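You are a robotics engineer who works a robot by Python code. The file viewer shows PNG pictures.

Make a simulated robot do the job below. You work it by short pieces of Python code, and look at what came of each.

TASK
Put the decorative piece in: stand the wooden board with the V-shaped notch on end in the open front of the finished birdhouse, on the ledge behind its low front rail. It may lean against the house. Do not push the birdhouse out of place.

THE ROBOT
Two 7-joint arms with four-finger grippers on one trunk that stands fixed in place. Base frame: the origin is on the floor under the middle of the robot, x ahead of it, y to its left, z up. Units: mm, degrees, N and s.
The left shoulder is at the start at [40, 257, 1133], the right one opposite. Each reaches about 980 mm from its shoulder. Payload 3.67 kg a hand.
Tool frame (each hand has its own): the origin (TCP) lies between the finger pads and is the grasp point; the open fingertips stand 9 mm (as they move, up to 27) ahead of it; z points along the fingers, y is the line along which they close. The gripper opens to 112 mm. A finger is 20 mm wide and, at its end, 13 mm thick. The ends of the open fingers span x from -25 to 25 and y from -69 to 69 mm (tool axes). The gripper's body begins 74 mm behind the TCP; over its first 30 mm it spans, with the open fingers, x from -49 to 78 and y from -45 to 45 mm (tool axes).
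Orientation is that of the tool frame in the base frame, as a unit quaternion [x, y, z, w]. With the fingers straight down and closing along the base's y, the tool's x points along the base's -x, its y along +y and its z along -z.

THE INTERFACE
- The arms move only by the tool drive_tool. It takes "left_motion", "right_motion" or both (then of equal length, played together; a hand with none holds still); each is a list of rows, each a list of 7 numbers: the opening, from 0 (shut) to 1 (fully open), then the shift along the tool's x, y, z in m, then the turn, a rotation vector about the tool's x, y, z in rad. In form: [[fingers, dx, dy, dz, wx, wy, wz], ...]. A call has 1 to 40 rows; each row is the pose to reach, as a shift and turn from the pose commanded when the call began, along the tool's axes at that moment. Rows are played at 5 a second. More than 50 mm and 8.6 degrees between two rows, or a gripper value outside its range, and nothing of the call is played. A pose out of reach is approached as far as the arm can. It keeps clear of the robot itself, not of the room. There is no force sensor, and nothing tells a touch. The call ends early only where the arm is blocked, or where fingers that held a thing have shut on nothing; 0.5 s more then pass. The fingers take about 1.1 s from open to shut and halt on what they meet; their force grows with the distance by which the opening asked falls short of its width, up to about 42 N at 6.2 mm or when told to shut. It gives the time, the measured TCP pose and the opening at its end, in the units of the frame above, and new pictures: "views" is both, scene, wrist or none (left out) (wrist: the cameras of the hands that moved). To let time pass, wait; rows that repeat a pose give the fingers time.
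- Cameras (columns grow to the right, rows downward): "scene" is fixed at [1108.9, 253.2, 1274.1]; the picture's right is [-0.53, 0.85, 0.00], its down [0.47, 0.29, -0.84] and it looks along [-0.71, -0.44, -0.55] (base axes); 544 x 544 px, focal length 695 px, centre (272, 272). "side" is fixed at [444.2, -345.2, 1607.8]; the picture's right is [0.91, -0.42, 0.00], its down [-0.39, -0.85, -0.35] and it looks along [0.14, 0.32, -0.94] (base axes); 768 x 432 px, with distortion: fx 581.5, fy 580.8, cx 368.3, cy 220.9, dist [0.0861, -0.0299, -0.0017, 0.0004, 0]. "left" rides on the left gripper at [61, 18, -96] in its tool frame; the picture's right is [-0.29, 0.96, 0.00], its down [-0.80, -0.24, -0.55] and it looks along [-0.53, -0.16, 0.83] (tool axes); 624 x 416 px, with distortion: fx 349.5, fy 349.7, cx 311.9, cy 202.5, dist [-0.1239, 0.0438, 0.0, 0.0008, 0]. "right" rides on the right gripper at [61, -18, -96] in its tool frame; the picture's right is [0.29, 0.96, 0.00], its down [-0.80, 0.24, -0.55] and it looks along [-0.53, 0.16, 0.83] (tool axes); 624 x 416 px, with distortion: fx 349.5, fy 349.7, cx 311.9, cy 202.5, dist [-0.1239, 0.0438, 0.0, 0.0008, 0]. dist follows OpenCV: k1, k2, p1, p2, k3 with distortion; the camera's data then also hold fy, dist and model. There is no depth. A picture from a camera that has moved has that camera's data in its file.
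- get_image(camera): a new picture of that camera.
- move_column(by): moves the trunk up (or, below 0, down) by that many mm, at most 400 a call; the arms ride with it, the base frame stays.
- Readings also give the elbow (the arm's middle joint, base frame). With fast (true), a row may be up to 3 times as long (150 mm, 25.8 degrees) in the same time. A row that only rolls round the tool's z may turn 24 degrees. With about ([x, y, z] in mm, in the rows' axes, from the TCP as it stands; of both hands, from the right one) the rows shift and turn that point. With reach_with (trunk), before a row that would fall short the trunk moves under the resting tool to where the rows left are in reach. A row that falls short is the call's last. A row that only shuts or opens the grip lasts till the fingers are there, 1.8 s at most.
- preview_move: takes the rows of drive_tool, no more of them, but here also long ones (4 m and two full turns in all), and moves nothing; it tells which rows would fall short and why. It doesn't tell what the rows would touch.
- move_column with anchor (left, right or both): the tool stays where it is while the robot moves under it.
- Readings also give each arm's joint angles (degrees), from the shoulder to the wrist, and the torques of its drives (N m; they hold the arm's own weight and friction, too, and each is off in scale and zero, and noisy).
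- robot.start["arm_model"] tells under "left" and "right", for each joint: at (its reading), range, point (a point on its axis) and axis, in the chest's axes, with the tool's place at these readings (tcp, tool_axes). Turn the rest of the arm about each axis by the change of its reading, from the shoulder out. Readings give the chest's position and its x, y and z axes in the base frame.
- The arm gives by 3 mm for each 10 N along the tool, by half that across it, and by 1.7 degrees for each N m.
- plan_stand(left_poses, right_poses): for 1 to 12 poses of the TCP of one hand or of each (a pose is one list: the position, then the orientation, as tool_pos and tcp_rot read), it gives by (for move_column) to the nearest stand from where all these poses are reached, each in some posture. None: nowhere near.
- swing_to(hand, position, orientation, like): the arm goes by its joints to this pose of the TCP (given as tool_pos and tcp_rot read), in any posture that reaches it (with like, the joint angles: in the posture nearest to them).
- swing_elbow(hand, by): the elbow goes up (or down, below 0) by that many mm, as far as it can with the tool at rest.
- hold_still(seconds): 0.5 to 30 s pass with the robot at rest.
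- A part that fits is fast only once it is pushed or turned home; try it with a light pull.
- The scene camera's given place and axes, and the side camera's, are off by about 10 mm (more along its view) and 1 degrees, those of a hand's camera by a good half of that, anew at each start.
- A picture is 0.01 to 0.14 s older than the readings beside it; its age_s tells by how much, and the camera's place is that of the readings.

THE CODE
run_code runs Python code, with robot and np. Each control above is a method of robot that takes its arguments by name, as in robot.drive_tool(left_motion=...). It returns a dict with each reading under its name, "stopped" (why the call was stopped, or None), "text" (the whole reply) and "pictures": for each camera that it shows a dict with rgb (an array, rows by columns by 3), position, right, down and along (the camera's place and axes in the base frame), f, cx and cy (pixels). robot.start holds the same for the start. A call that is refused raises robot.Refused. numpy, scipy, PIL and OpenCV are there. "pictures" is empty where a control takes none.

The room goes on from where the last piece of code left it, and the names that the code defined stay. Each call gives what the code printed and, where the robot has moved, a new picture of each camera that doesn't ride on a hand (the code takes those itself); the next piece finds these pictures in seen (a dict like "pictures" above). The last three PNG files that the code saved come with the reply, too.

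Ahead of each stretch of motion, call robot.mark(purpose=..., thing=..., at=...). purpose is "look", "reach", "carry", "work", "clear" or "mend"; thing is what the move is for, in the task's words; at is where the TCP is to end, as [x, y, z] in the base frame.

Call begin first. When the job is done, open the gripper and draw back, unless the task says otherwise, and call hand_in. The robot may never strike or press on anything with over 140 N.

Request:
begin()

```text
The code runs in /workdir/runs/start0.
t: 0.0
left_tool_pos: [494.4, 117.7, 991.2]
left_tcp_rot: [0.001, 1.0, 0.001, -0.001]
left_finger_gap: 111.7
left_joint angles: [74.4, 38.8, -61.2, 111.7, 85.0, -111.8, 68.9]
left_joint torques: [21.5, 1.25, 13.6, 0.11, -0.24, 0.08, 0.08]
left_elbow: [324.8, 453.2, 1069.7]
right_tool_pos: [454.7, -333.6, 1003.1]
right_tcp_rot: [-0.001, 1.0, 0.001, -0.001]
right_finger_gap: 112.2
right_joint angles: [-18.7, 118.6, 23.8, 121.0, 114.6, -78.5, 39.1]
right_joint torques: [14.36, 11.85, 12.71, -4.0, 0.06, -0.15, -0.05]
right_elbow: [123.5, -563.0, 1293.6]
trunk travel left (down, up): [-253.0, 261.0]
chest position: [4.3, -1.6, 1132.0]
chest axes: [[1.0, -0.0004, -0.0041], [0.0004, 1.0, 0.0008], [0.0041, -0.0008, 1.0]]
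at 0 s; pictures: scene, side
```

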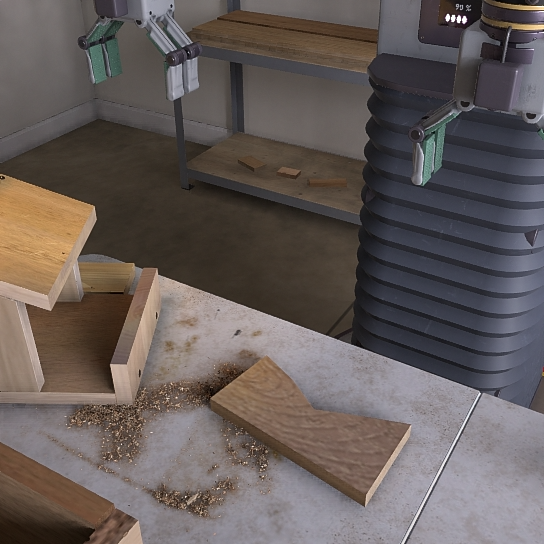

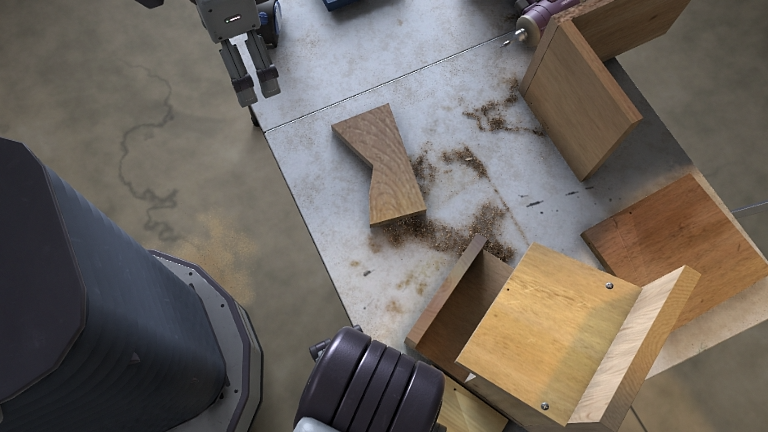

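```python
from PIL import Image
import json
print(robot.start.keys())
print(robot.start['arm_model'])
P={}
for c in ['scene','side','left','right']:
    r=robot.get_image(camera=c)
    p=r['pictures'][c]
    P[c]=p
    print(c,{k:v for k,v in p.items() if k!='rgb'})
def sv(p,name,s=2,box=None):
    im=Image.fromarray(p['rgb'])
    if box: im=im.crop(box)
    im=im.resize((int(im.width*s),int(im.height*s)),Image.BICUBIC); im.save(name)
sv(P['left'],'l.png');sv(P['right'],'r.png');sv(P['scene'],'sc.png')
```

```text
dict_keys(['stopped', 'text', 't', 'left_tool_pos', 'left_tcp_rot', 'left_finger_gap', 'left_joint angles', 'left_joint torques', 'left_elbow', 'right_tool_pos', 'right_tcp_rot', 'right_finger_gap', 'right_joint angles', 'right_joint torques', 'right_elbow', 'trunk travel left (down, up)', 'chest position', 'chest axes', 'pictures', 'arm_model'])
{'left': {'at': [74.41, 38.76, -61.19, 111.72, 85.04, -111.78, 68.95], 'range': [[-66.0, 170.0], [-23.0, 147.0], [-147.0, 147.0], [2.0, 144.0], [-164.0, 164.0], [-115.0, 115.0], [-172.0, 172.0]], 'point': [[35.4, 182.0, 0.9], [35.4, 257.5, 0.9], [114.7, 323.5, -21.0], [320.9, 455.4, -61.5], [393.8, 355.3, -16.1], [483.9, 120.0, 85.5], [484.3, 119.9, 30.5]], 'axis': [[0.0, -1.0, 0.0008], [0.2648, 0.0008, 0.9643], [-0.752, -0.6258, 0.207], [0.059, -0.3766, -0.9245], [-0.3317, 0.8661, -0.374], [-0.9329, -0.36, -0.0064], [-0.0071, 0.0007, 1.0]], 'slides': [False, False, False, False, False, False, False], 'tcp': [485.5, 119.8, -136.0], 'tool_axes': [[-1.0, -0.0009, -0.0071], [-0.0009, 1.0, -0.0007], [0.0071, -0.0007, -1.0]]}, 'right': {'at': [-18.68, 118.57, 23.8, 121.04, 114.61, -78.48, 39.12], 'range': [[-66.0, 170.0], [-23.0, 147.0], [-147.0, 147.0], [2.0, 144.0], [-164.0, 164.0], [-115.0, 115.0], [-172.0, 172.0]], 'point':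 [[35.4, -180.1, 1.2], [35.4, -255.6, 1.3], [51.3, -348.2, 49.2], [120.3, -557.9, 162.5], [238.2, -500.0, 151.0], [445.1, -332.1, 98.1], [445.5, -332.1, 43.1]], 'axis': [[0.0, -1.0, 0.0008], [-0.9486, 0.0003, 0.3165], [0.1513, -0.8779, 0.4543], [-0.1285, 0.4383, 0.8896], [0.7617, 0.6181, -0.1945], [0.6309, -0.7759, 0.0051], [0.0073, -0.0007, -1.0]], 'slides': [False, False, False, False, False, False, False], 'tcp': [446.7, -332.2, -123.4], 'tool_axes': [[-1.0, 0.0001, -0.0073], [0.0001, 1.0, -0.0007], [0.0073, -0.0007, -1.0]]}}
scene {'position': array([1108.9,  253.2, 1274.1]), 'right': array([-0.5252,  0.851 ,  0.    ]), 'down': array([ 0.4674,  0.2885, -0.8356]), 'along': array([-0.7111, -0.4389, -0.5493]), 'f': 694.7, 'cx': 272.0, 'cy': 272.0, 'age_s': 0.099}
side {'position': array([ 444.2, -345.2, 1607.8]), 'right': array([ 0.9093, -0.416 ,  0.    ]), 'down': array([-0.3901, -0.8526, -0.3479]), 'along': array([ 0.1447,  0.3163, -0.9375]), 'f': 581.5, 'cx': 368.3, 'cy': 220.9, 'fy': 580.8, 'dist': array([ 0.0861, -0.0299, -0.0017,  0.0004,  0.    ]), 'model': 'radial', 'age_s': 0.06}
left {'position': array([ 432.7,  135.2, 1087.3]), 'right': array([ 2.888e-01,  9.574e-01, -6.000e-04]), 'down': array([ 0.7972, -0.2401,  0.5538]), 'along': array([ 0.5301, -0.1605, -0.8326]), 'f': 349.5, 'cx': 311.9, 'cy': 202.5, 'fy': 349.7, 'dist': array([-0.1239,  0.0438,  0.    ,  0.0008,  0.    ]), 'model': 'radial', 'age_s': 0.02}
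right {'position': array([ 394.1, -352.8, 1098.9]), 'right': array([-0.2879,  0.9576,  0.0035]), 'down': array([0.7992, 0.2383, 0.5518]), 'along': array([ 0.5276,  0.1617, -0.834 ]), 'f': 349.5, 'cx': 311.9, 'cy': 202.5, 'fy': 349.7, 'dist': array([-0.1239,  0.0438,  0.    ,  0.0008,  0.    ]), 'model': 'radial', 'age_s': 0.039}
at 0 s; pictures: l.png, r.png, sc.png
```

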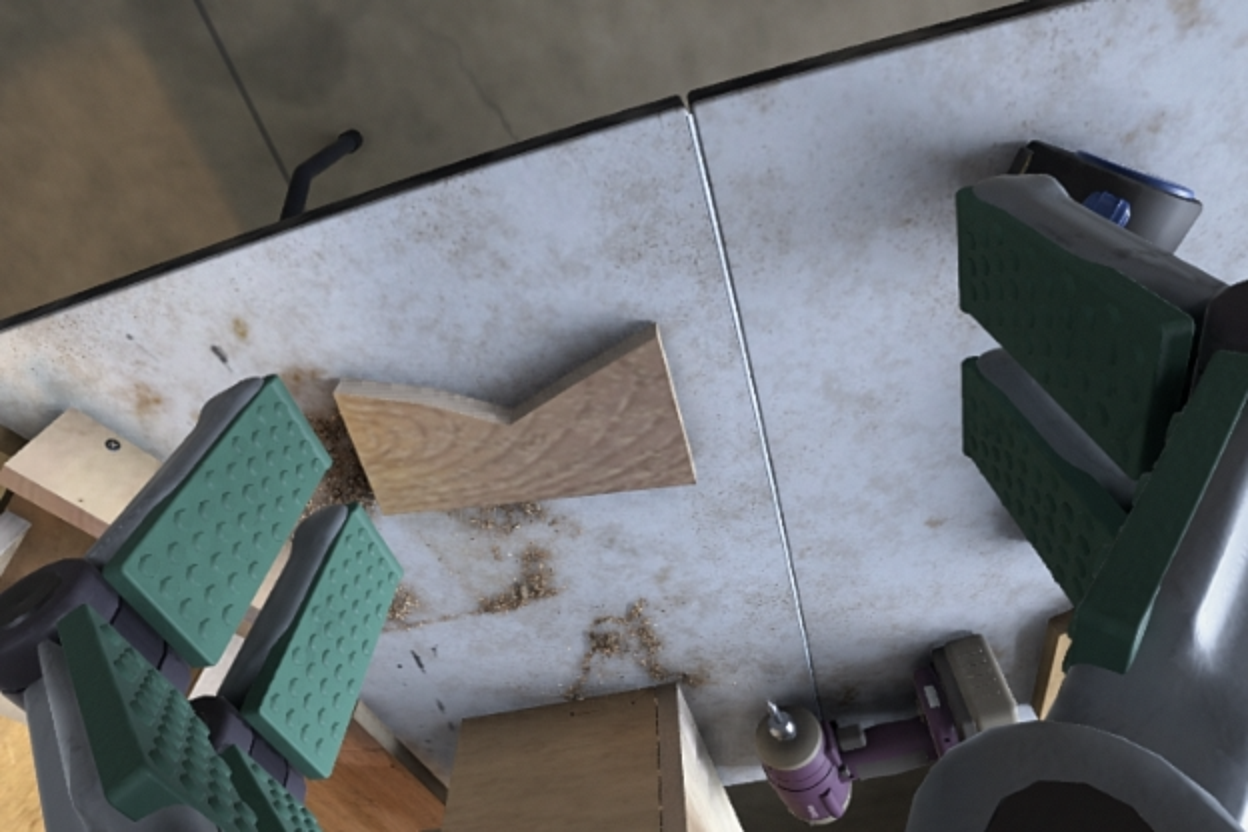

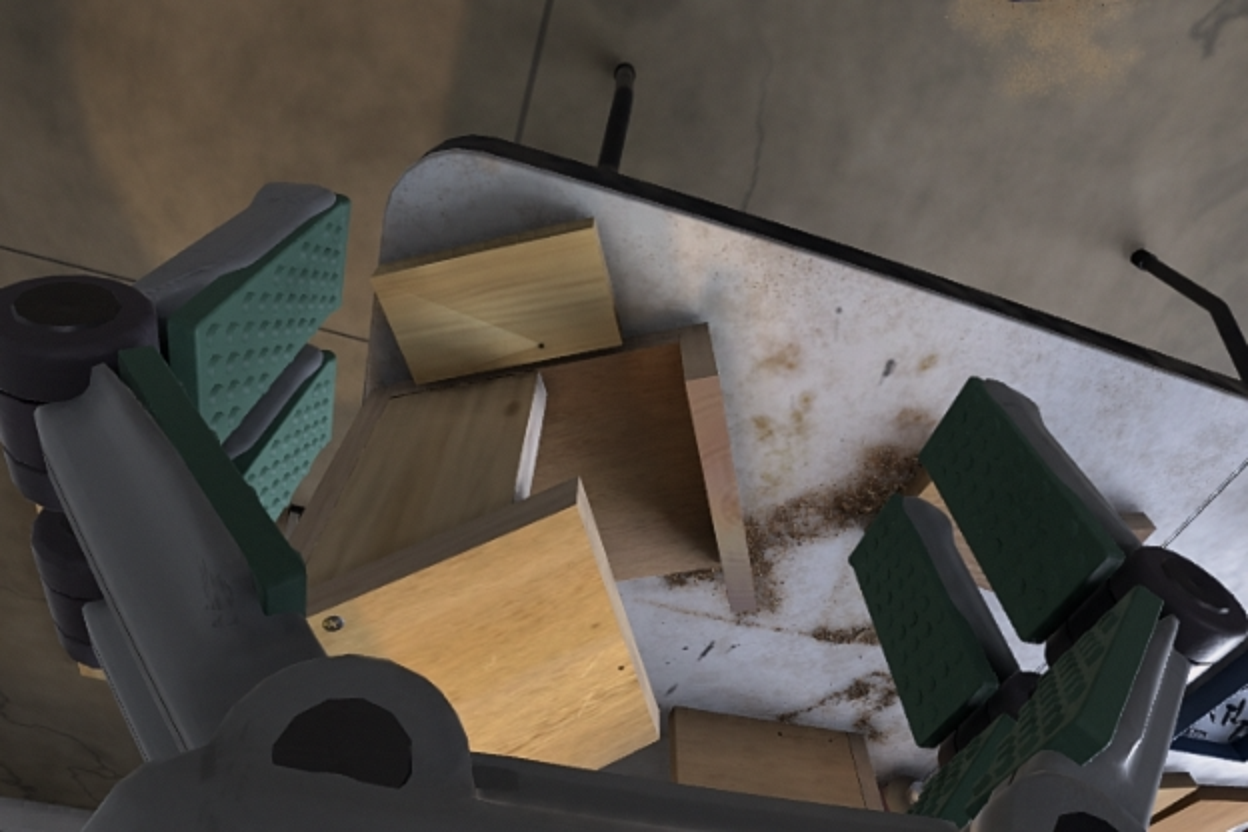

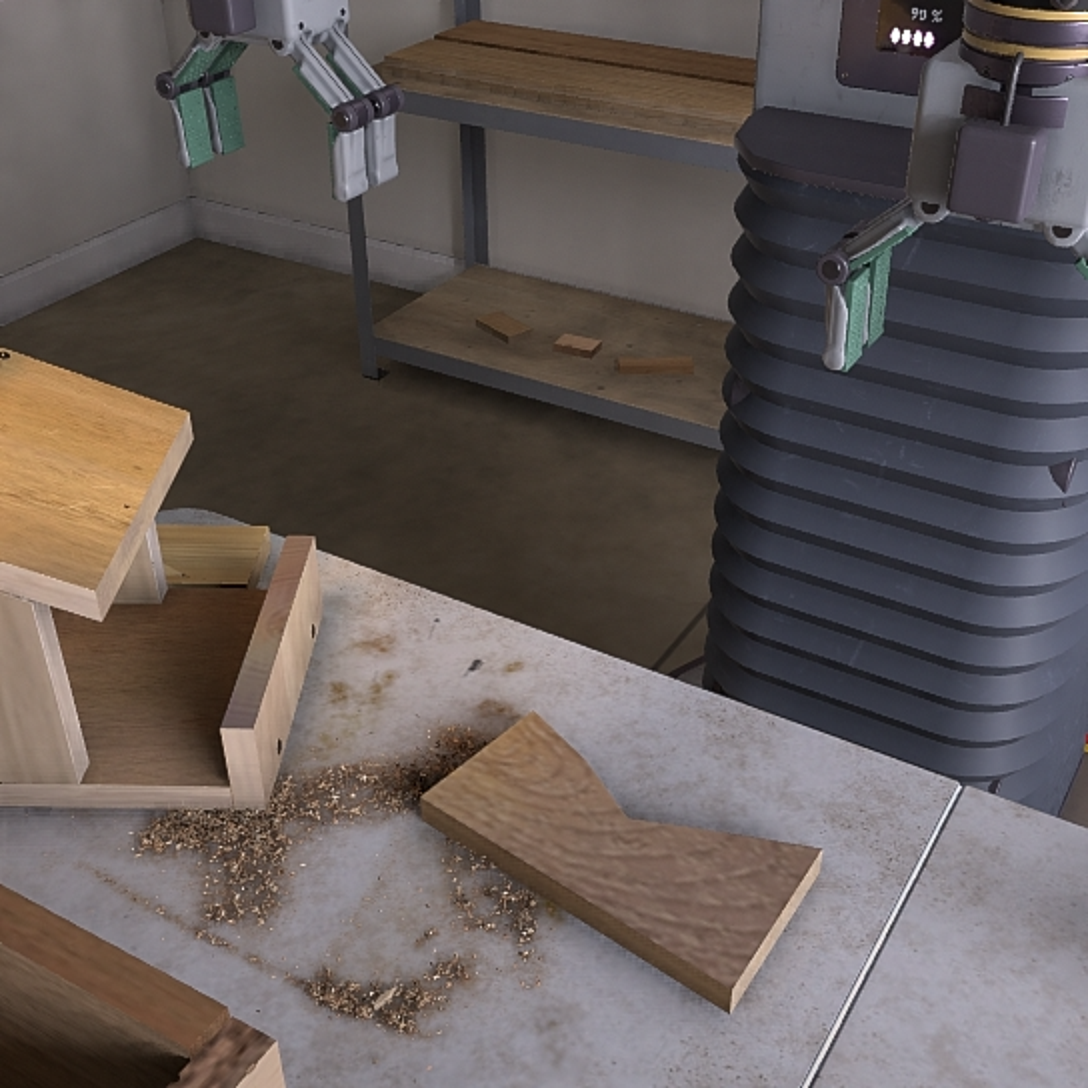

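```python
from PIL import ImageDraw
import cv2
def crop(p,name,box,s=5,step=20,pts=None,gain=1.0):
    rgb=p['rgb']
    if gain!=1.0: rgb=(255*(rgb/255.)**(1/gain)).astype(np.uint8)
    im=Image.fromarray(rgb).crop(box); im=im.resize((im.width*s,im.height*s),Image.BICUBIC)
    d=ImageDraw.Draw(im)
    # pixel index i has centre at (i-x0+.5)*s
    for x in range((box[0]//step+1)*step,box[2],step):
        X=(x-box[0]+.5)*s; d.line([(X,0),(X,8)],fill='yellow'); d.text((X+2,8),str(x),fill='yellow')
        for y in range((box[1]//step+1)*step,box[3],step):
            Y=(y-box[1]+.5)*s; d.point([(X,Y),(X+1,Y),(X,Y+1),(X+1,Y+1)],fill='cyan')
    for y in range((box[1]//step+1)*step,box[3],step):
        Y=(y-box[1]+.5)*s; d.line([(0,Y),(8,Y)],fill='yellow'); d.text((10,Y-4),str(y),fill='yellow')
    if pts is not None:
        for u in pts:
            X=(u[0]-box[0]+.5)*s;Y=(u[1]-box[1]+.5)*s; d.ellipse([X-3,Y-3,X+3,Y+3],outline='red')
    im.save(name)
crop(P['side'],'a.png',(390,210,720,432),4)
crop(P['side'],'b.png',(310,80,460,250),6)
crop(P['scene'],'c.png',(0,160,200,420),5)
```

```text
at 0 s; pictures: a.png, b.png, c.png
```

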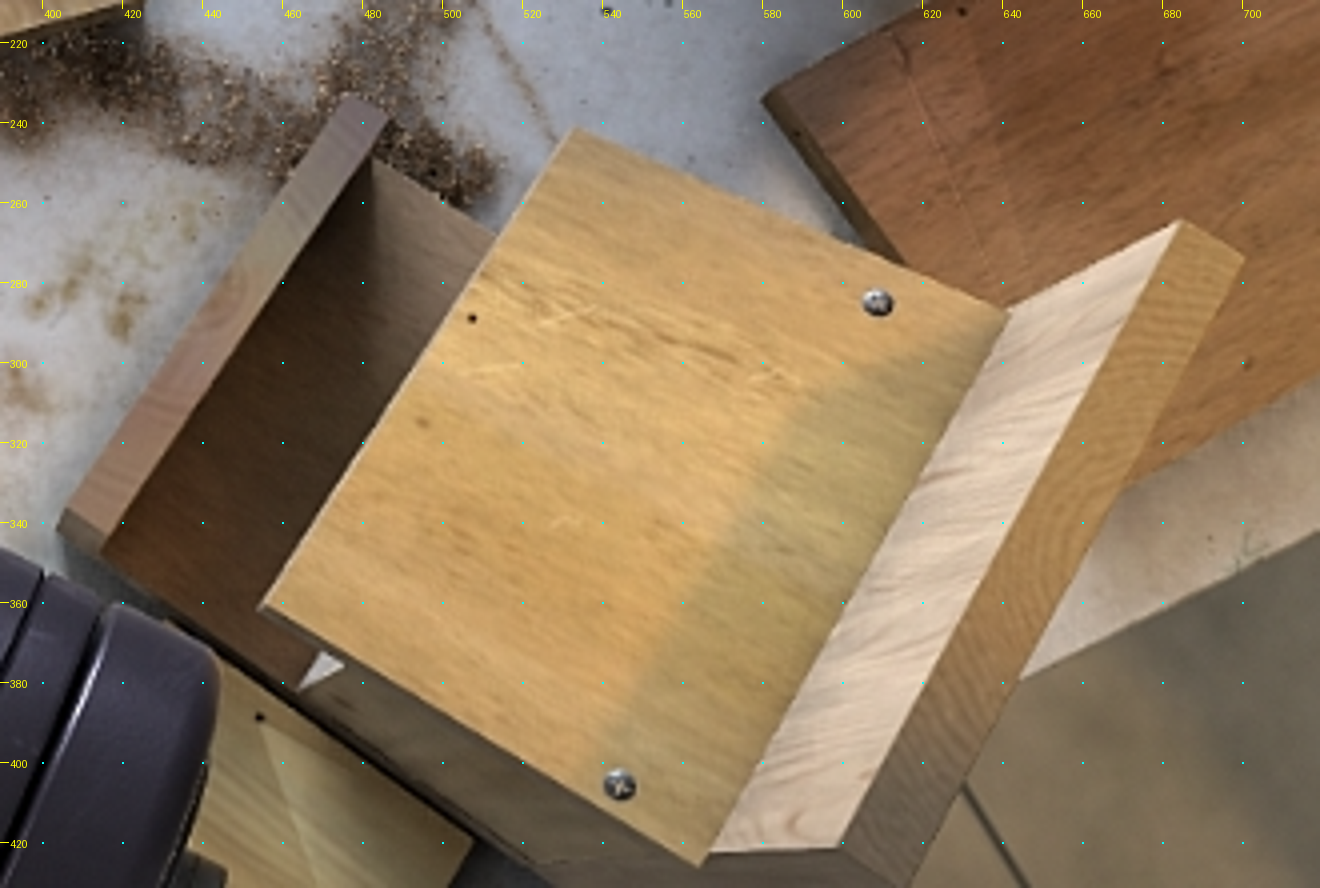

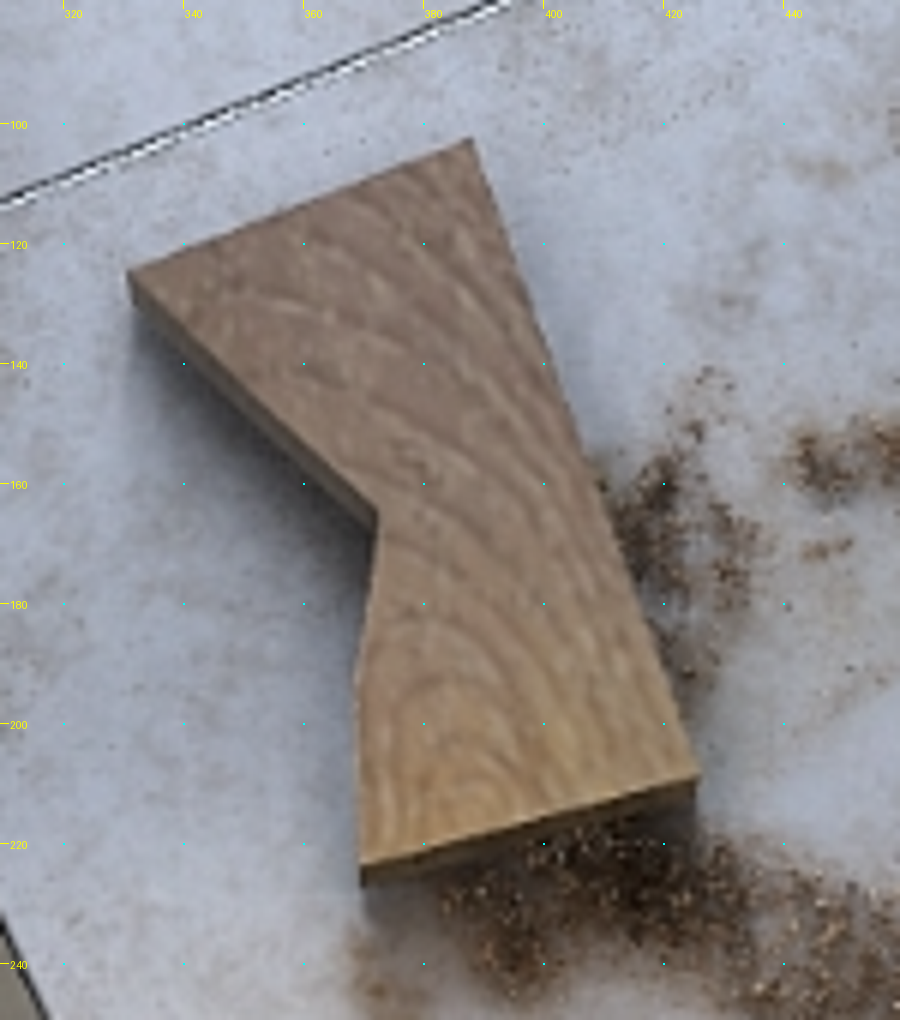

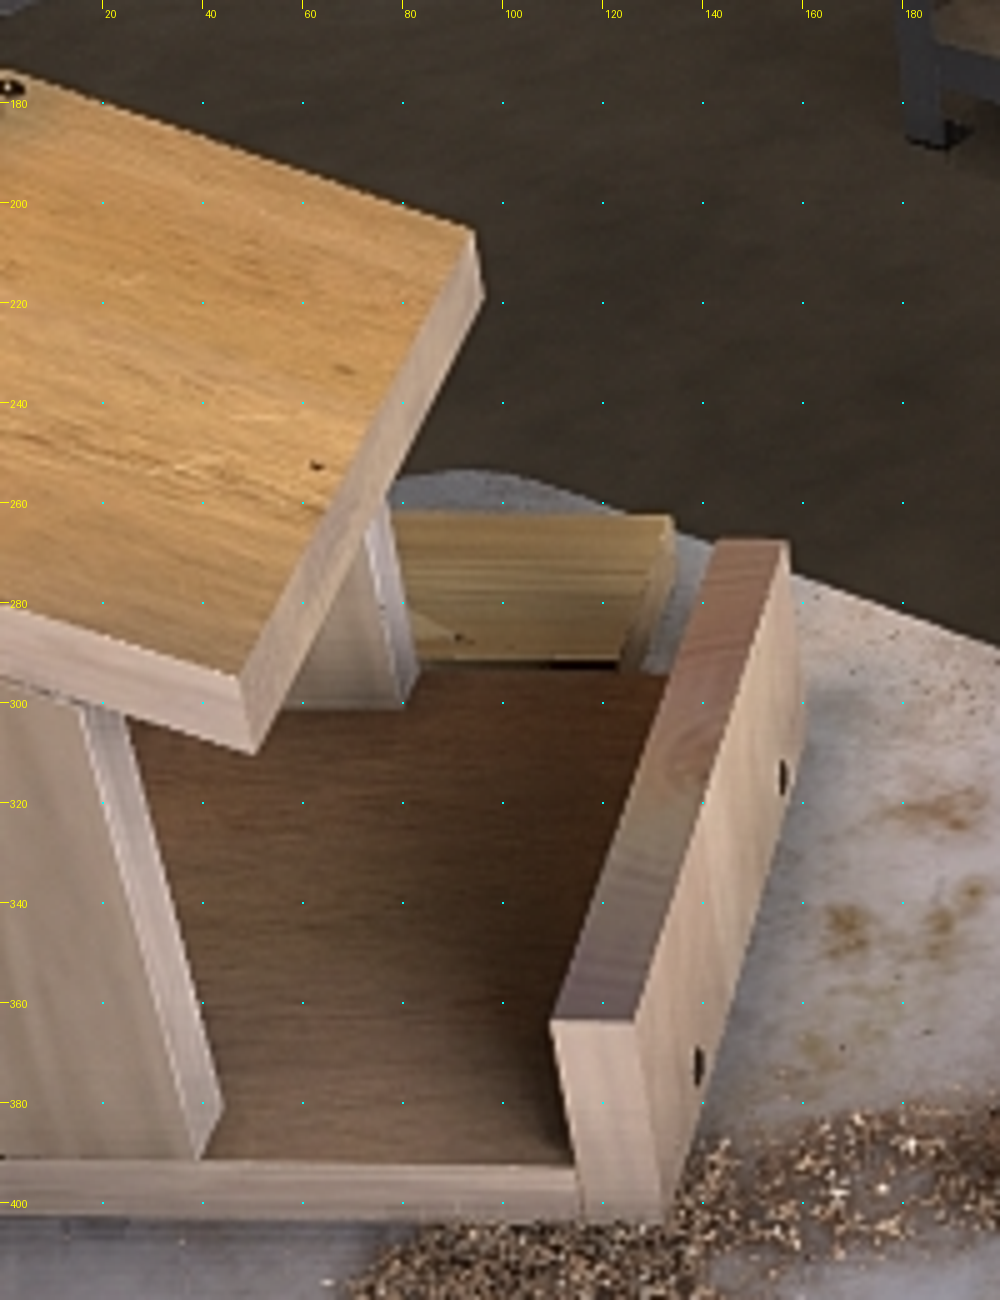

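```python
crop(P['right'],'a.png',(140,95,400,400),4,gain=1.3)
crop(P['left'],'b.png',(150,140,370,270),6)
crop(P['scene'],'c.png',(195,345,425,520),5)
```

```text
at 0 s; pictures: a.png, b.png, c.png
```

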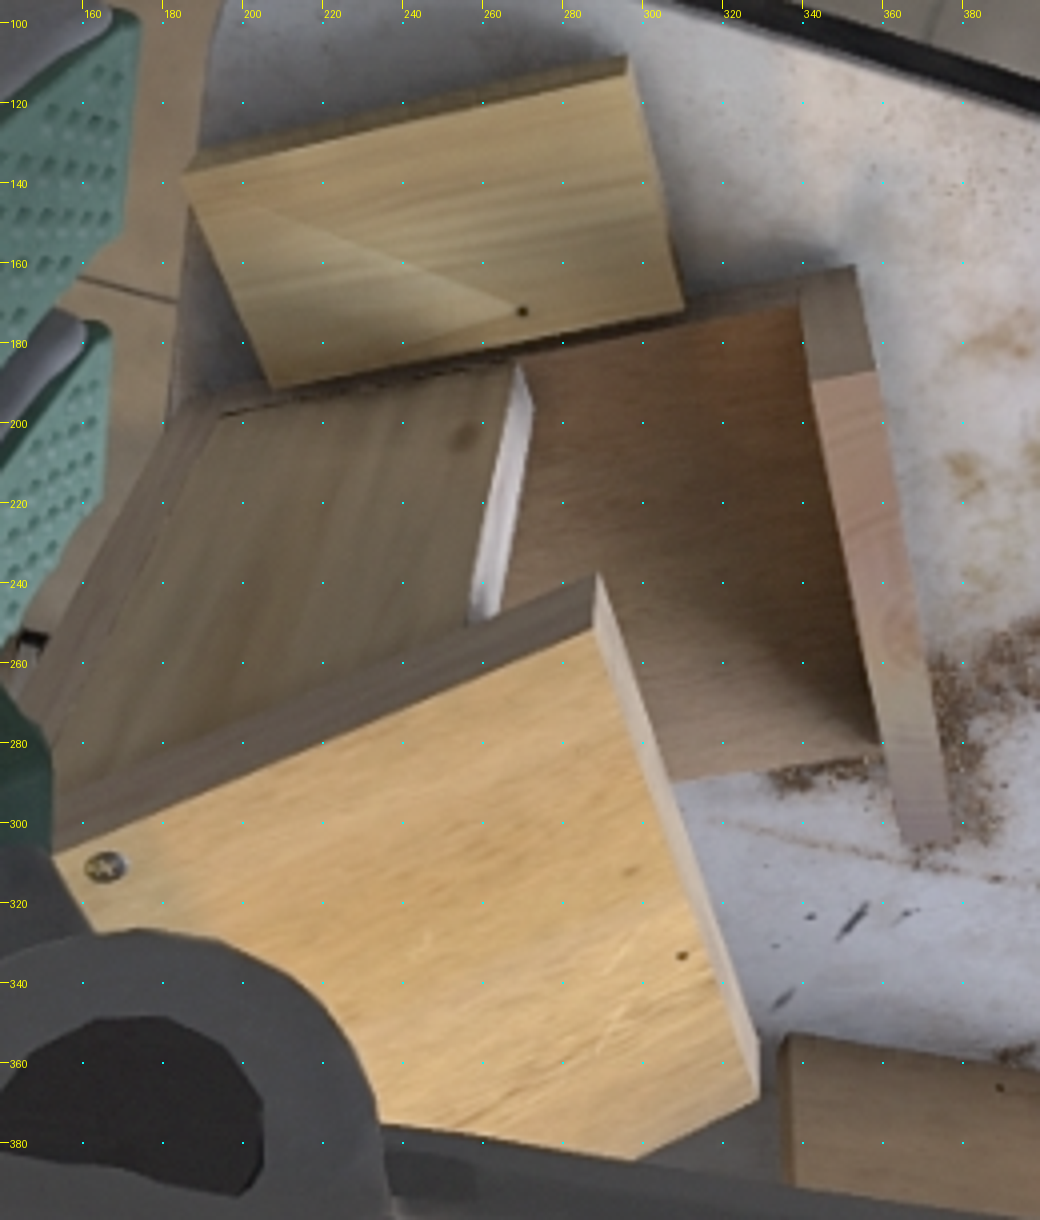

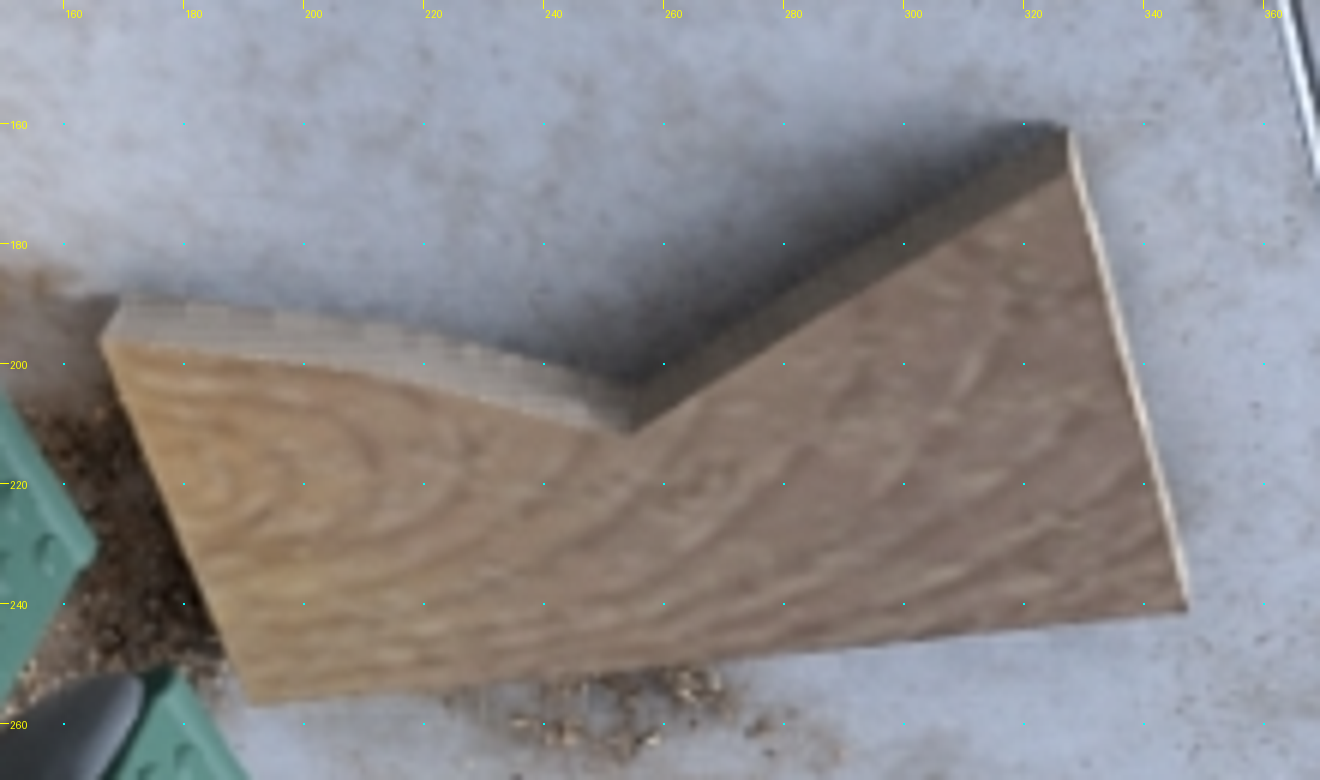

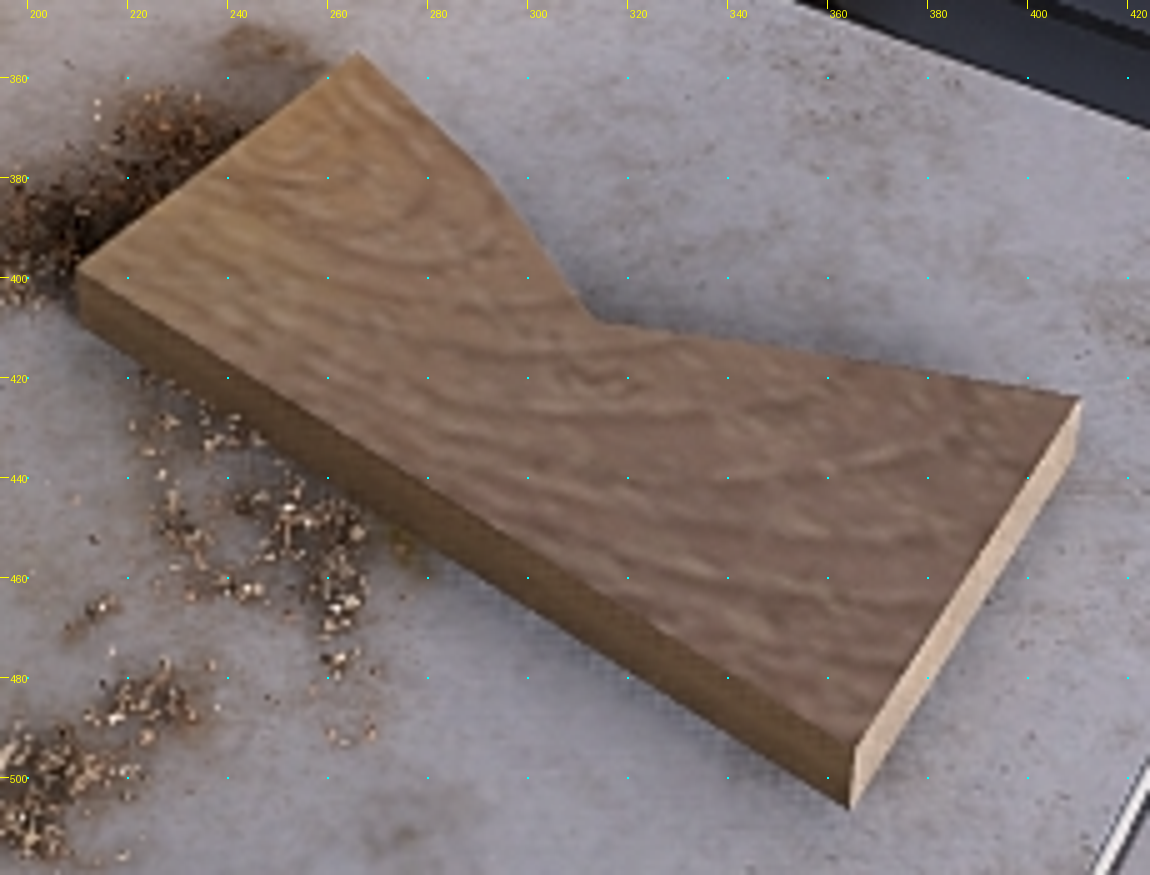

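```python
from scipy.spatial.transform import Rotation as Rot
from scipy.optimize import least_squares
def camR(p): 
    M=np.array([p['right'],p['down'],p['along']]); U,_,V=np.linalg.svd(M); return U@V
def proj(p,X,d=np.zeros(6)):
    X=np.atleast_2d(np.array(X,float)); R=camR(p)
    Xc=(R@(X-p['position']).T).T-d[:3]
    Xc=Rot.from_rotvec(np.radians(d[3:])).apply(Xc)
    x=Xc[:,0]/Xc[:,2];y=Xc[:,1]/Xc[:,2]
    k=p.get('dist',np.zeros(5)); r2=x*x+y*y; g=1+k[0]*r2+k[1]*r2**2+k[4]*r2**3
    xd=x*g+2*k[2]*x*y+k[3]*(r2+2*x*x); yd=y*g+k[2]*(r2+2*y*y)+2*k[3]*x*y
    return np.c_[p['f']*xd+p['cx']-.5,p.get('fy',p['f'])*yd+p['cy']-.5]
def cc(x0,y0,s): return lambda X,Y:(X/s+x0-.5,Y/s+y0-.5)
sb=cc(195,345,5);db=cc(310,80,6);lb=cc(150,140,6);dh=cc(390,210,4);sh=cc(0,160,5);rh=cc(140,95,4)
obs={
'A':{'scene':sb(357,52),'side':db(360,865),'left':lb(103,342)},
'N':{'scene':sb(595,320),'side':db(379,513),'left':lb(632,435)},
'B':{'scene':sb(1080,397),'side':db(128,271),'left':lb(1069,175)},
'C':{'scene':sb(854,746),'side':db(472,138),'left':lb(1185,611)},
'D':{'scene':sb(78,267),'side':db(698,774),'left':lb(252,705)},
'Bb':{'scene':sb(1076,455),'side':db(131,303),'left':lb(1069,128)},
'Ab':{'side':db(361,888),'left':lb(122,298)},
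'R1':{'side':dh(66,508),'scene':sh(788,541),'right':rh(876,371),'left':(2.5,232)},
'R2':{'side':dh(108,535),'scene':sh(718,541),'right':rh(812,381)},
'R3':{'side':dh(350,92),'scene':sh(634,1020),'right':rh(952,843)},
'R4':{'side':dh(390,116),'scene':sh(551,1021),'right':rh(903,848)},
'F1':{'side':dh(262,603),'scene':sh(472,230),'right':rh(594,628)},
'F2':{'side':dh(574,127),'scene':sh(237,677),'right':rh(759,1098)},
'F3':{'scene':sh(485,296),'right':rh(598,573)},
'F4':{'scene':sh(255,754),'right':rh(759,1043)},
'knot':{'side':dh(472,318),'scene':sh(317,466),'right':rh(682,956)},
'screw':{'side':dh(620,785),'scene':sh(8,88),'right':rh(105,866)},
'W1':{'side':dh(298,689),'scene':sh(420,668),'right':rh(519,362)},
'W2':{'scene':sh(404,709),'right':rh(534,405)},
'yk':{'side':dh(260,717),'scene':sh(459,637),'right':rh(522,311)},
'Fl':{'side':dh(372,158),'scene':sh(574,1166),'right':rh(880,745)},
'R1b':{'right':rh(855,265),'side':dh(57,527),'left':(35,203.5)},
'seam':{'scene':(480.5,393),'side':(265,131),'left':(344.5,56)},
'spot':{'scene':(237,332),'side':(367,272),'left':(110,177),'right':(444,184)},
}
camof={c:c for c in P}
def BA(obs,prior_extra=None):
    cams=['scene','side','left','right']; names=list(obs)
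    sig={'scene':[8,8,12,.8,.8,.8],'side':[8,8,12,.8,.8,.8],'left':[4,4,5,.45,.45,.45],'right':[4,4,5,.45,.45,.45]}
    def f(x):
        D={c:x[6*i:6*i+6] for i,c in enumerate(cams)}
        X={n:x[24+3*i:27+3*i] for i,n in enumerate(names)}
        r=[D[c]/np.array(sig[c]) for c in cams]
        for n in names:
            for c,u in obs[n].items(): r.append((proj(P[c],X[n],D[camof[c]])[0]-u)/.6)
        if prior_extra: r.append(prior_extra(X))
        return np.concatenate(r)
    x0=np.r_[np.zeros(24),np.tile([600,-100,750],len(names))].astype(float)
    s=least_squares(f,x0,loss='soft_l1')
    x=s.x;D={c:x[6*i:6*i+6] for i,c in enumerate(cams)};X={n:x[24+3*i:27+3*i] for i,n in enumerate(names)}
    for c in cams: print(c,D[c].round(2))
    for n in names: print(n,X[n].round(1),{c:round(float(np.linalg.norm(proj(P[c],X[n],D[camof[c]])[0]-u)),1) for c,u in obs[n].items()})
    return D,X
def lev(X):
    r=[]
    for g in (['A','N','B','C','D'],['Bb','Ab','R1b','seam','spot'],['R1','R2','R3','R4'],['F1','F2'],['W1','W2','Fl']):
        z=np.array([X[n][2] for n in g]); r+=list((z-z.mean())/.5)
    return np.array(r)
np.set_printoptions(suppress=True,linewidth=160)
D,X=BA(obs,lev)
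```

```text
scene [-1.82 -6.41  3.17  0.07 -0.33 -0.42]
side [ 6.77  1.15  7.6   0.17 -0.41 -0.82]
left [ 2.36 -2.02  2.46 -0.2  -0.52  0.29]
right [-0.54  0.61 -4.36  0.2   0.16  0.11]
A [585.6 -74.6 760.6] {'scene': 0.3, 'side': 0.2, 'left': 0.2}
N [633.3  13.1 760.6] {'scene': 0.5, 'side': 0.3, 'left': 0.6}
B [602.6 107.3 760.9] {'scene': 0.2, 'side': 0.2, 'left': 0.4}
C [704.9 104.4 760.7] {'scene': 0.1, 'side': 0.2, 'left': 0.1}
D [675.5 -89.2 760.5] {'scene': 0.3, 'side': 0.4, 'left': 0.1}
Bb [602.2 108.  744.3] {'scene': 0.3, 'side': 0.5, 'left': 0.3}
Ab [585.3 -75.8 744.3] {'side': 0.4, 'left': 0.3}
R1 [ 553.6 -255.6  801.4] {'side': 0.7, 'scene': 0.5, 'right': 0.4, 'left': 0.0}
R2 [ 561.8 -270.3  801.3] {'side': 0.2, 'scene': 0.4, 'right': 0.3}
R3 [ 713.6 -166.6  801.6] {'side': 0.3, 'scene': 0.5, 'right': 1.2}
R4 [ 722.2 -180.9  801.5] {'side': 0.3, 'scene': 0.0, 'right': 0.3}
F1 [ 583.2 -316.6  886.1] {'side': 0.8, 'scene': 0.5, 'right': 0.1}
F2 [ 744.6 -227.   885.9] {'side': 0.2, 'scene': 0.3, 'right': 0.2}
F3 [ 583.4 -316.6  868.3] {'scene': 0.1, 'right': 0.1}
F4 [ 745.1 -226.1  867.7] {'scene': 0.2, 'right': 0.3}
knot [ 682.5 -268.   888.1] {'side': 0.2, 'scene': 0.0, 'right': 0.2}
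screw [ 639.7 -401.5  925.9] {'side': 0.3, 'scene': 0.1, 'right': 0.2}
W1 [ 602.9 -341.3  759.4] {'side': 0.2, 'scene': 0.9, 'right': 0.3}
W2 [ 616.6 -333.5  759.1] {'scene': 0.2, 'right': 0.1}
yk [ 586.4 -343.8  759.9] {'side': 0.2, 'scene': 0.3, 'right': 0.1}
Fl [ 721.1 -183.7  758.8] {'side': 0.7, 'scene': 0.7, 'right': 0.8}
R1b [ 553.5 -255.3  744.3] {'right': 0.3, 'side': 0.8, 'left': 0.3}
seam [501.8 151.3 744. ] {'scene': 0.4, 'side': 0.6, 'left': 0.4}
spot [ 550.4 -138.2  744. ] {'scene': 0.3, 'side': 0.3, 'left': 0.5, 'right': 0.3}
at 0 s; pictures: none, as the robot has not moved
```

```python
from scipy.spatial.transform import Slerp
def ray(p,u,d=np.zeros(6)):
    K=np.array([[p['f'],0,p['cx']-.5],[0,p.get('fy',p['f']),p['cy']-.5],[0,0,1]])
    xy=cv2.undistortPoints(np.array([[u]],float),K,np.array(p.get('dist',np.zeros(5)),float))[0,0]
    R=camR(p); v=R.T@Rot.from_rotvec(np.radians(d[3:])).inv().apply([xy[0],xy[1],1])
    return p['position']+R.T@d[:3],v/np.linalg.norm(v)
def onz(c,u,z):
    o,v=ray(P[c],u,D[camof[c]]); return o+v*(z-o[2])/v[2]
def tri(ob):
    A=np.zeros((3,3));b=np.zeros(3)
    for c,u in ob.items():
        o,v=ray(P[c],u,D[camof[c]]);M=np.eye(3)-np.outer(v,v);A+=M;b+=M@o
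    return np.linalg.solve(A,b)
print('L',onz('side',(519,90),744),onz('side',(582,181),744),onz('left',(231,360),744),onz('side',(641,119),900))
unit=lambda v:np.array(v,float)/np.linalg.norm(v)
Z=np.array([0,0,1.])
def frames():
    global e,w,u,n
    e=X['C']-X['D'];e[2]=0;e=unit(e);w=np.cross(e,Z)
    u=X['R3']-X['R1']+X['R4']-X['R2']+X['F2']-X['F1'];u[2]=0;u=unit(u);n=np.cross(u,Z)
frames()
K_=onz('scene',sb(480,165),760.6)
for k,v in [(k,X[k]) for k in 'ANBC']+[('K',K_)]: print(k,((v-X['D'])@e).round(1),((v-X['D'])@w).round(1))
for k in ['R1','R3','R4','F1','F2','F3','F4','W1','W2','Fl']: print(k,((X[k]-X['R2'])@u).round(1),((X[k]-X['R2'])@n).round(1),X[k][2].round(1))
cmdp=np.array(robot.start['left_tool_pos'],float);cmdR=Rot.from_quat(robot.start['left_tcp_rot'])
def rows(poses):
    return [[float(g)]+list(cmdR.inv().apply(p-cmdp)/1000)+list((cmdR.inv()*R).as_rotvec()) for g,p,R in poses]
gp=X['D']+94*e-34.5*w;gp[2]=769
Rb=Rot.from_matrix(np.c_[w,e,Z])
lean=np.radians(10)
up=np.cos(lean)*Z+np.sin(lean)*n; m=-np.cos(lean)*n+np.sin(lean)*Z
foot=X['R2']+91.5*u+28.5*n;foot[2]=759
pp=foot+94*up+25*m
for sx in (1,-1):
  Rg=Rot.from_matrix(np.c_[sx*e,np.cross(-Z,sx*e),-Z])
  for se in (1,-1):
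    Rb2=Rot.from_matrix(np.c_[np.cross(se*up,m),se*up,m]);Rp=Rb2*Rb.inv()*Rg
    S=Slerp([0,1],Rot.concatenate([Rg,Rp]))
    poses=[(.83,gp+70*Z,Rg),(.83,gp,Rg),(.83,gp+100*Z,Rg)]+[(.83,(gp+100*Z)*(1-t)+t*(pp+70*Z-60*n),S(t)) for t in (.25,.5,.75,1)]+[(.83,pp+70*Z,Rp),(.83,pp,Rp)]
    r=robot.preview_move(left_motion=rows(poses));print(sx,se,r['text'])
print(r.keys())
```

```text
L [919.96552651  39.18418508 744.        ] [ 924.20138082 -149.40062308  744.        ] [ 924.79152566 -149.84071684  744.        ] [ 956.68360247 -141.62416481  900.        ]
A 1.0 -91.0
N 94.8 -57.1
B 183.3 -101.5
C 195.9 0.0
K 46.2 -78.9
R1 -0.1 -16.8 801.4
R3 183.0 -16.9 801.6
R4 183.6 -0.1 801.5
F1 -3.8 50.9 886.1
F2 180.7 51.0 885.9
F3 -3.7 51.0 868.3
F4 181.7 50.5 867.7
W1 1.4 82.0 759.4
W2 17.1 81.9 759.1
Fl 181.2 1.8 758.8
1 1 left hand would fall short: row 6, 7 (row 6: joint 3, 5, 7 at its end (1 is at the shoulder); short by 3.0 mm and 11.0 degrees; another posture of the arm reaches the last pose; with reach_with the robot looks for a place from which the rows are in reach)
1 -1 every row is in reach
-1 1 every row is in reach
-1 -1 every row is in reach
dict_keys(['stopped', 'text', 'every row is in reach', 'pictures'])
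at 0 s; pictures: scene, side
```

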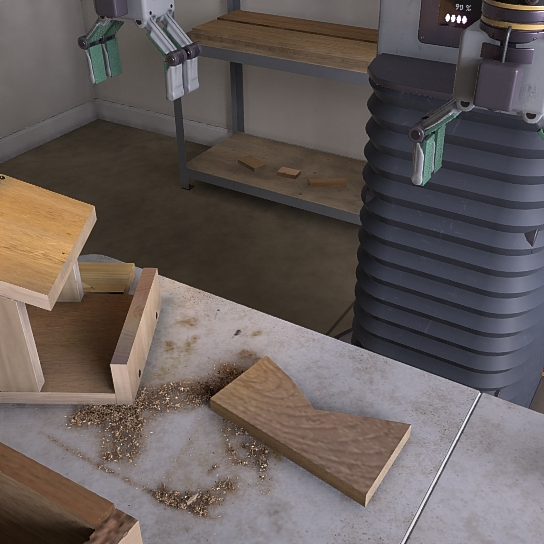

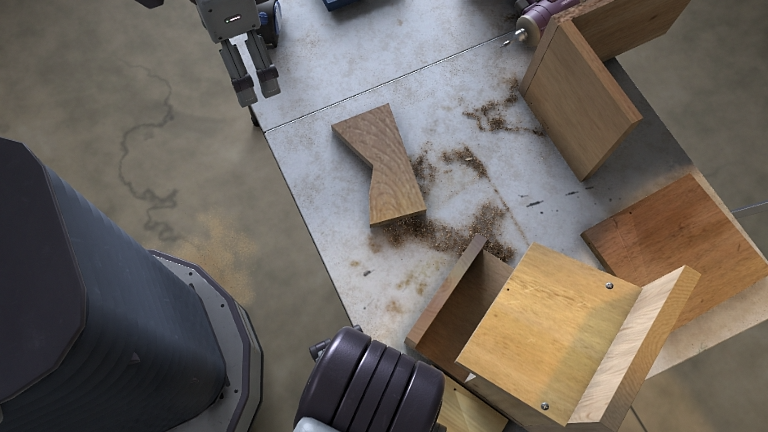

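```python
def prof(N,a=.25):
    t=np.linspace(0,1,2001);v=np.clip(np.minimum(t,1-t)/a,0,1);v=.5-.5*np.cos(np.pi*v);s=np.cumsum(v);s/=s[-1]
    return np.interp(np.arange(1,N+1)/N,t,s)
cmdg=1.0
def go(poses,views='both'):
    global cmdp,cmdR,cmdg,last
    r=robot.drive_tool(left_motion=rows(poses),views=views); last=r
    cmdg,cmdp,cmdR=poses[-1][0],np.array(poses[-1][1]),poses[-1][2]
    print(r['text'])
    print('err',(np.array(r['left_tool_pos'])-cmdp).round(1),np.degrees((Rot.from_quat(r['left_tcp_rot'])*cmdR.inv()).as_rotvec()).round(2))
    return r
def bez(pts,s):
    pts=[np.array(p,float) for p in pts]
    while len(pts)>1: pts=[a*(1-s)+b*s for a,b in zip(pts,pts[1:])]
    return pts[0]
def path(p,R,g,N,via=(),a=.25):
    S=Slerp([0,1],Rot.concatenate([cmdR,R]))
    return [(cmdg+(g-cmdg)*s,bez([cmdp,*via,p],s),S(min(s,1))) for s in prof(N,a)]
def keep(tag):
    for c in ['scene','side','left','right']:
        P[c+tag]=robot.get_image(camera=c)['pictures'][c];camof[c+tag]=c
Rg=Rot.from_matrix(np.c_[-e,np.cross(-Z,-e),-Z])
pre=gp+55*Z
robot.mark(purpose='reach',thing='wooden board with the V-shaped notch',at=[float(v) for v in gp])
r=go(path(pre,Rg,.84,15,via=[pre+70*Z]))
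keep('1')
sv(P['left1'],'l.png');sv(P['right1'],'r.png')
```

```text
t: 4.0
left_tool_pos: [654.2, 11.3, 825.3]
left_tcp_rot: [-0.652, 0.758, 0.001, -0.001]
left_finger_gap: 94.7
left_joint angles: [74.6, 13.3, -77.5, 67.0, 72.7, -91.9, 133.2]
left_joint torques: [27.47, -1.35, 13.15, 1.86, -0.11, 0.12, -0.01]
left_elbow: [381.1, 307.0, 1046.2]
right_tool_pos: [455.1, -333.8, 1003.1]
right_tcp_rot: [-0.001, 1.0, 0.001, -0.001]
right_finger_gap: 112.2
right_joint angles: [-18.6, 118.6, 23.9, 121.0, 114.8, -78.6, 39.1]
right_joint torques: [14.54, 12.46, 12.54, -4.21, 0.01, -0.16, -0.11]
right_elbow: [123.5, -563.0, 1293.6]
left joints allow a turn about the tool's z of: [300.0, -40.0]
trunk travel left (down, up): [-253.0, 261.0]
chest position: [5.0, -2.0, 1131.2]
chest axes: [[1.0, 0.0, -0.0046], [0.0, 1.0, 0.0014], [0.0046, -0.0014, 1.0]]
err [-1.3  2.4  1.3] [0.01 0.16 0.04]
at 4 s; pictures: scene, side, l.png, r.png
```

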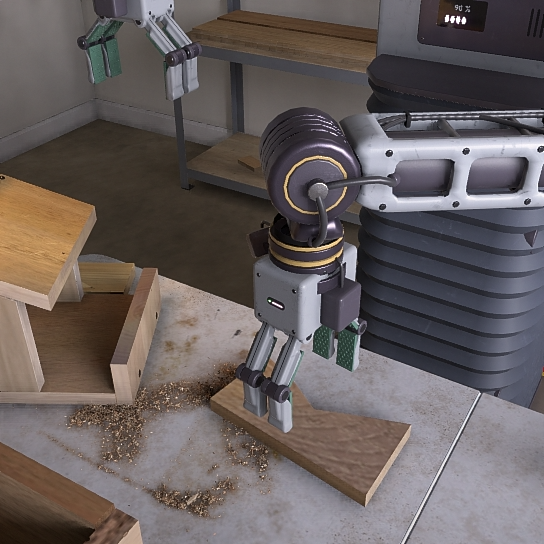

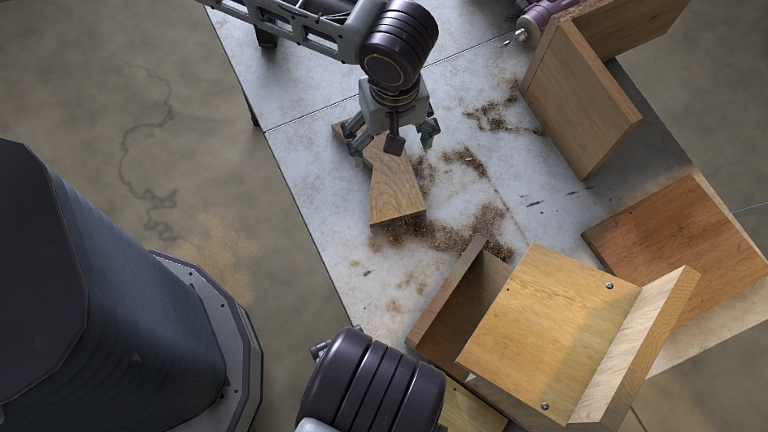

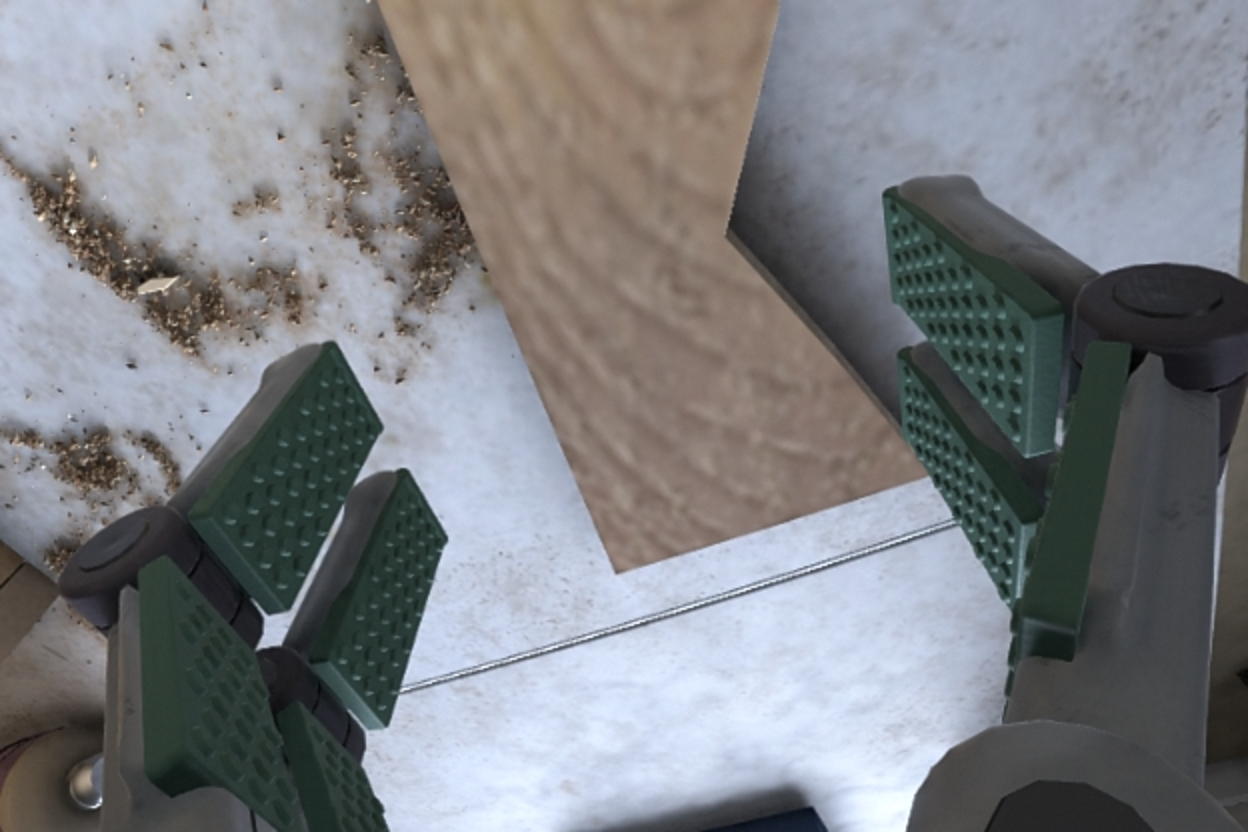

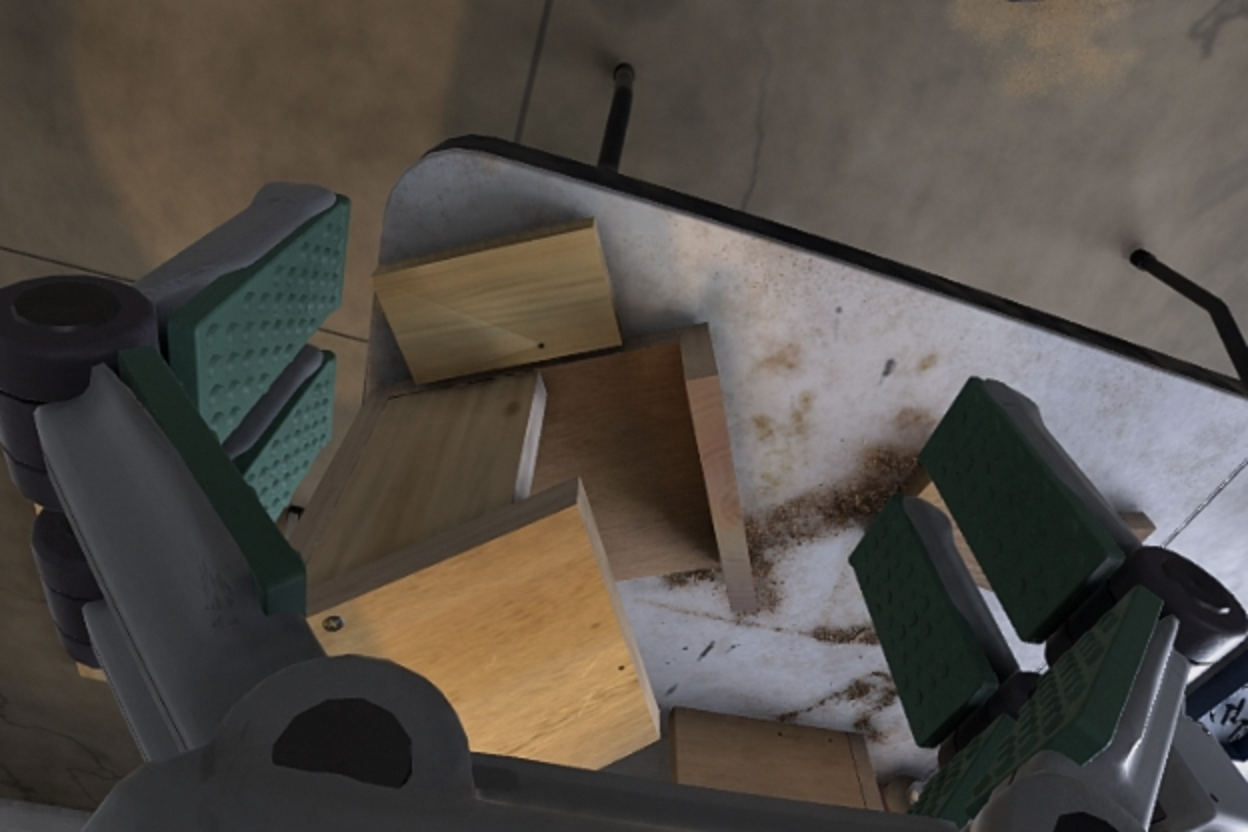

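```python
T1=(np.array(r['left_tool_pos']),Rot.from_quat(r['left_tcp_rot']))
tips=[T1[0]+T1[1].apply([x,y,15]) for x in (25,5,-5,-25) for y in (-47.3,47.3)]
crop(P['scene1'],'a.png',(225,300,385,450),7,pts=proj(P['scene1'],tips,D['scene']))
crop(P['left1'],'b.png',(130,0,500,310),3,pts=proj(P['left1'],tips+[X[k] for k in 'NBC']+[K_],D['left']))
print(P['left1']['position'],T1[1].inv().apply(P['left1']['position']-T1[0]))
```

```text
[626.7 -45.8 920.9] [ 60.5899933   18.92349575 -95.53415107]
at 4 s; pictures: a.png, b.png
```

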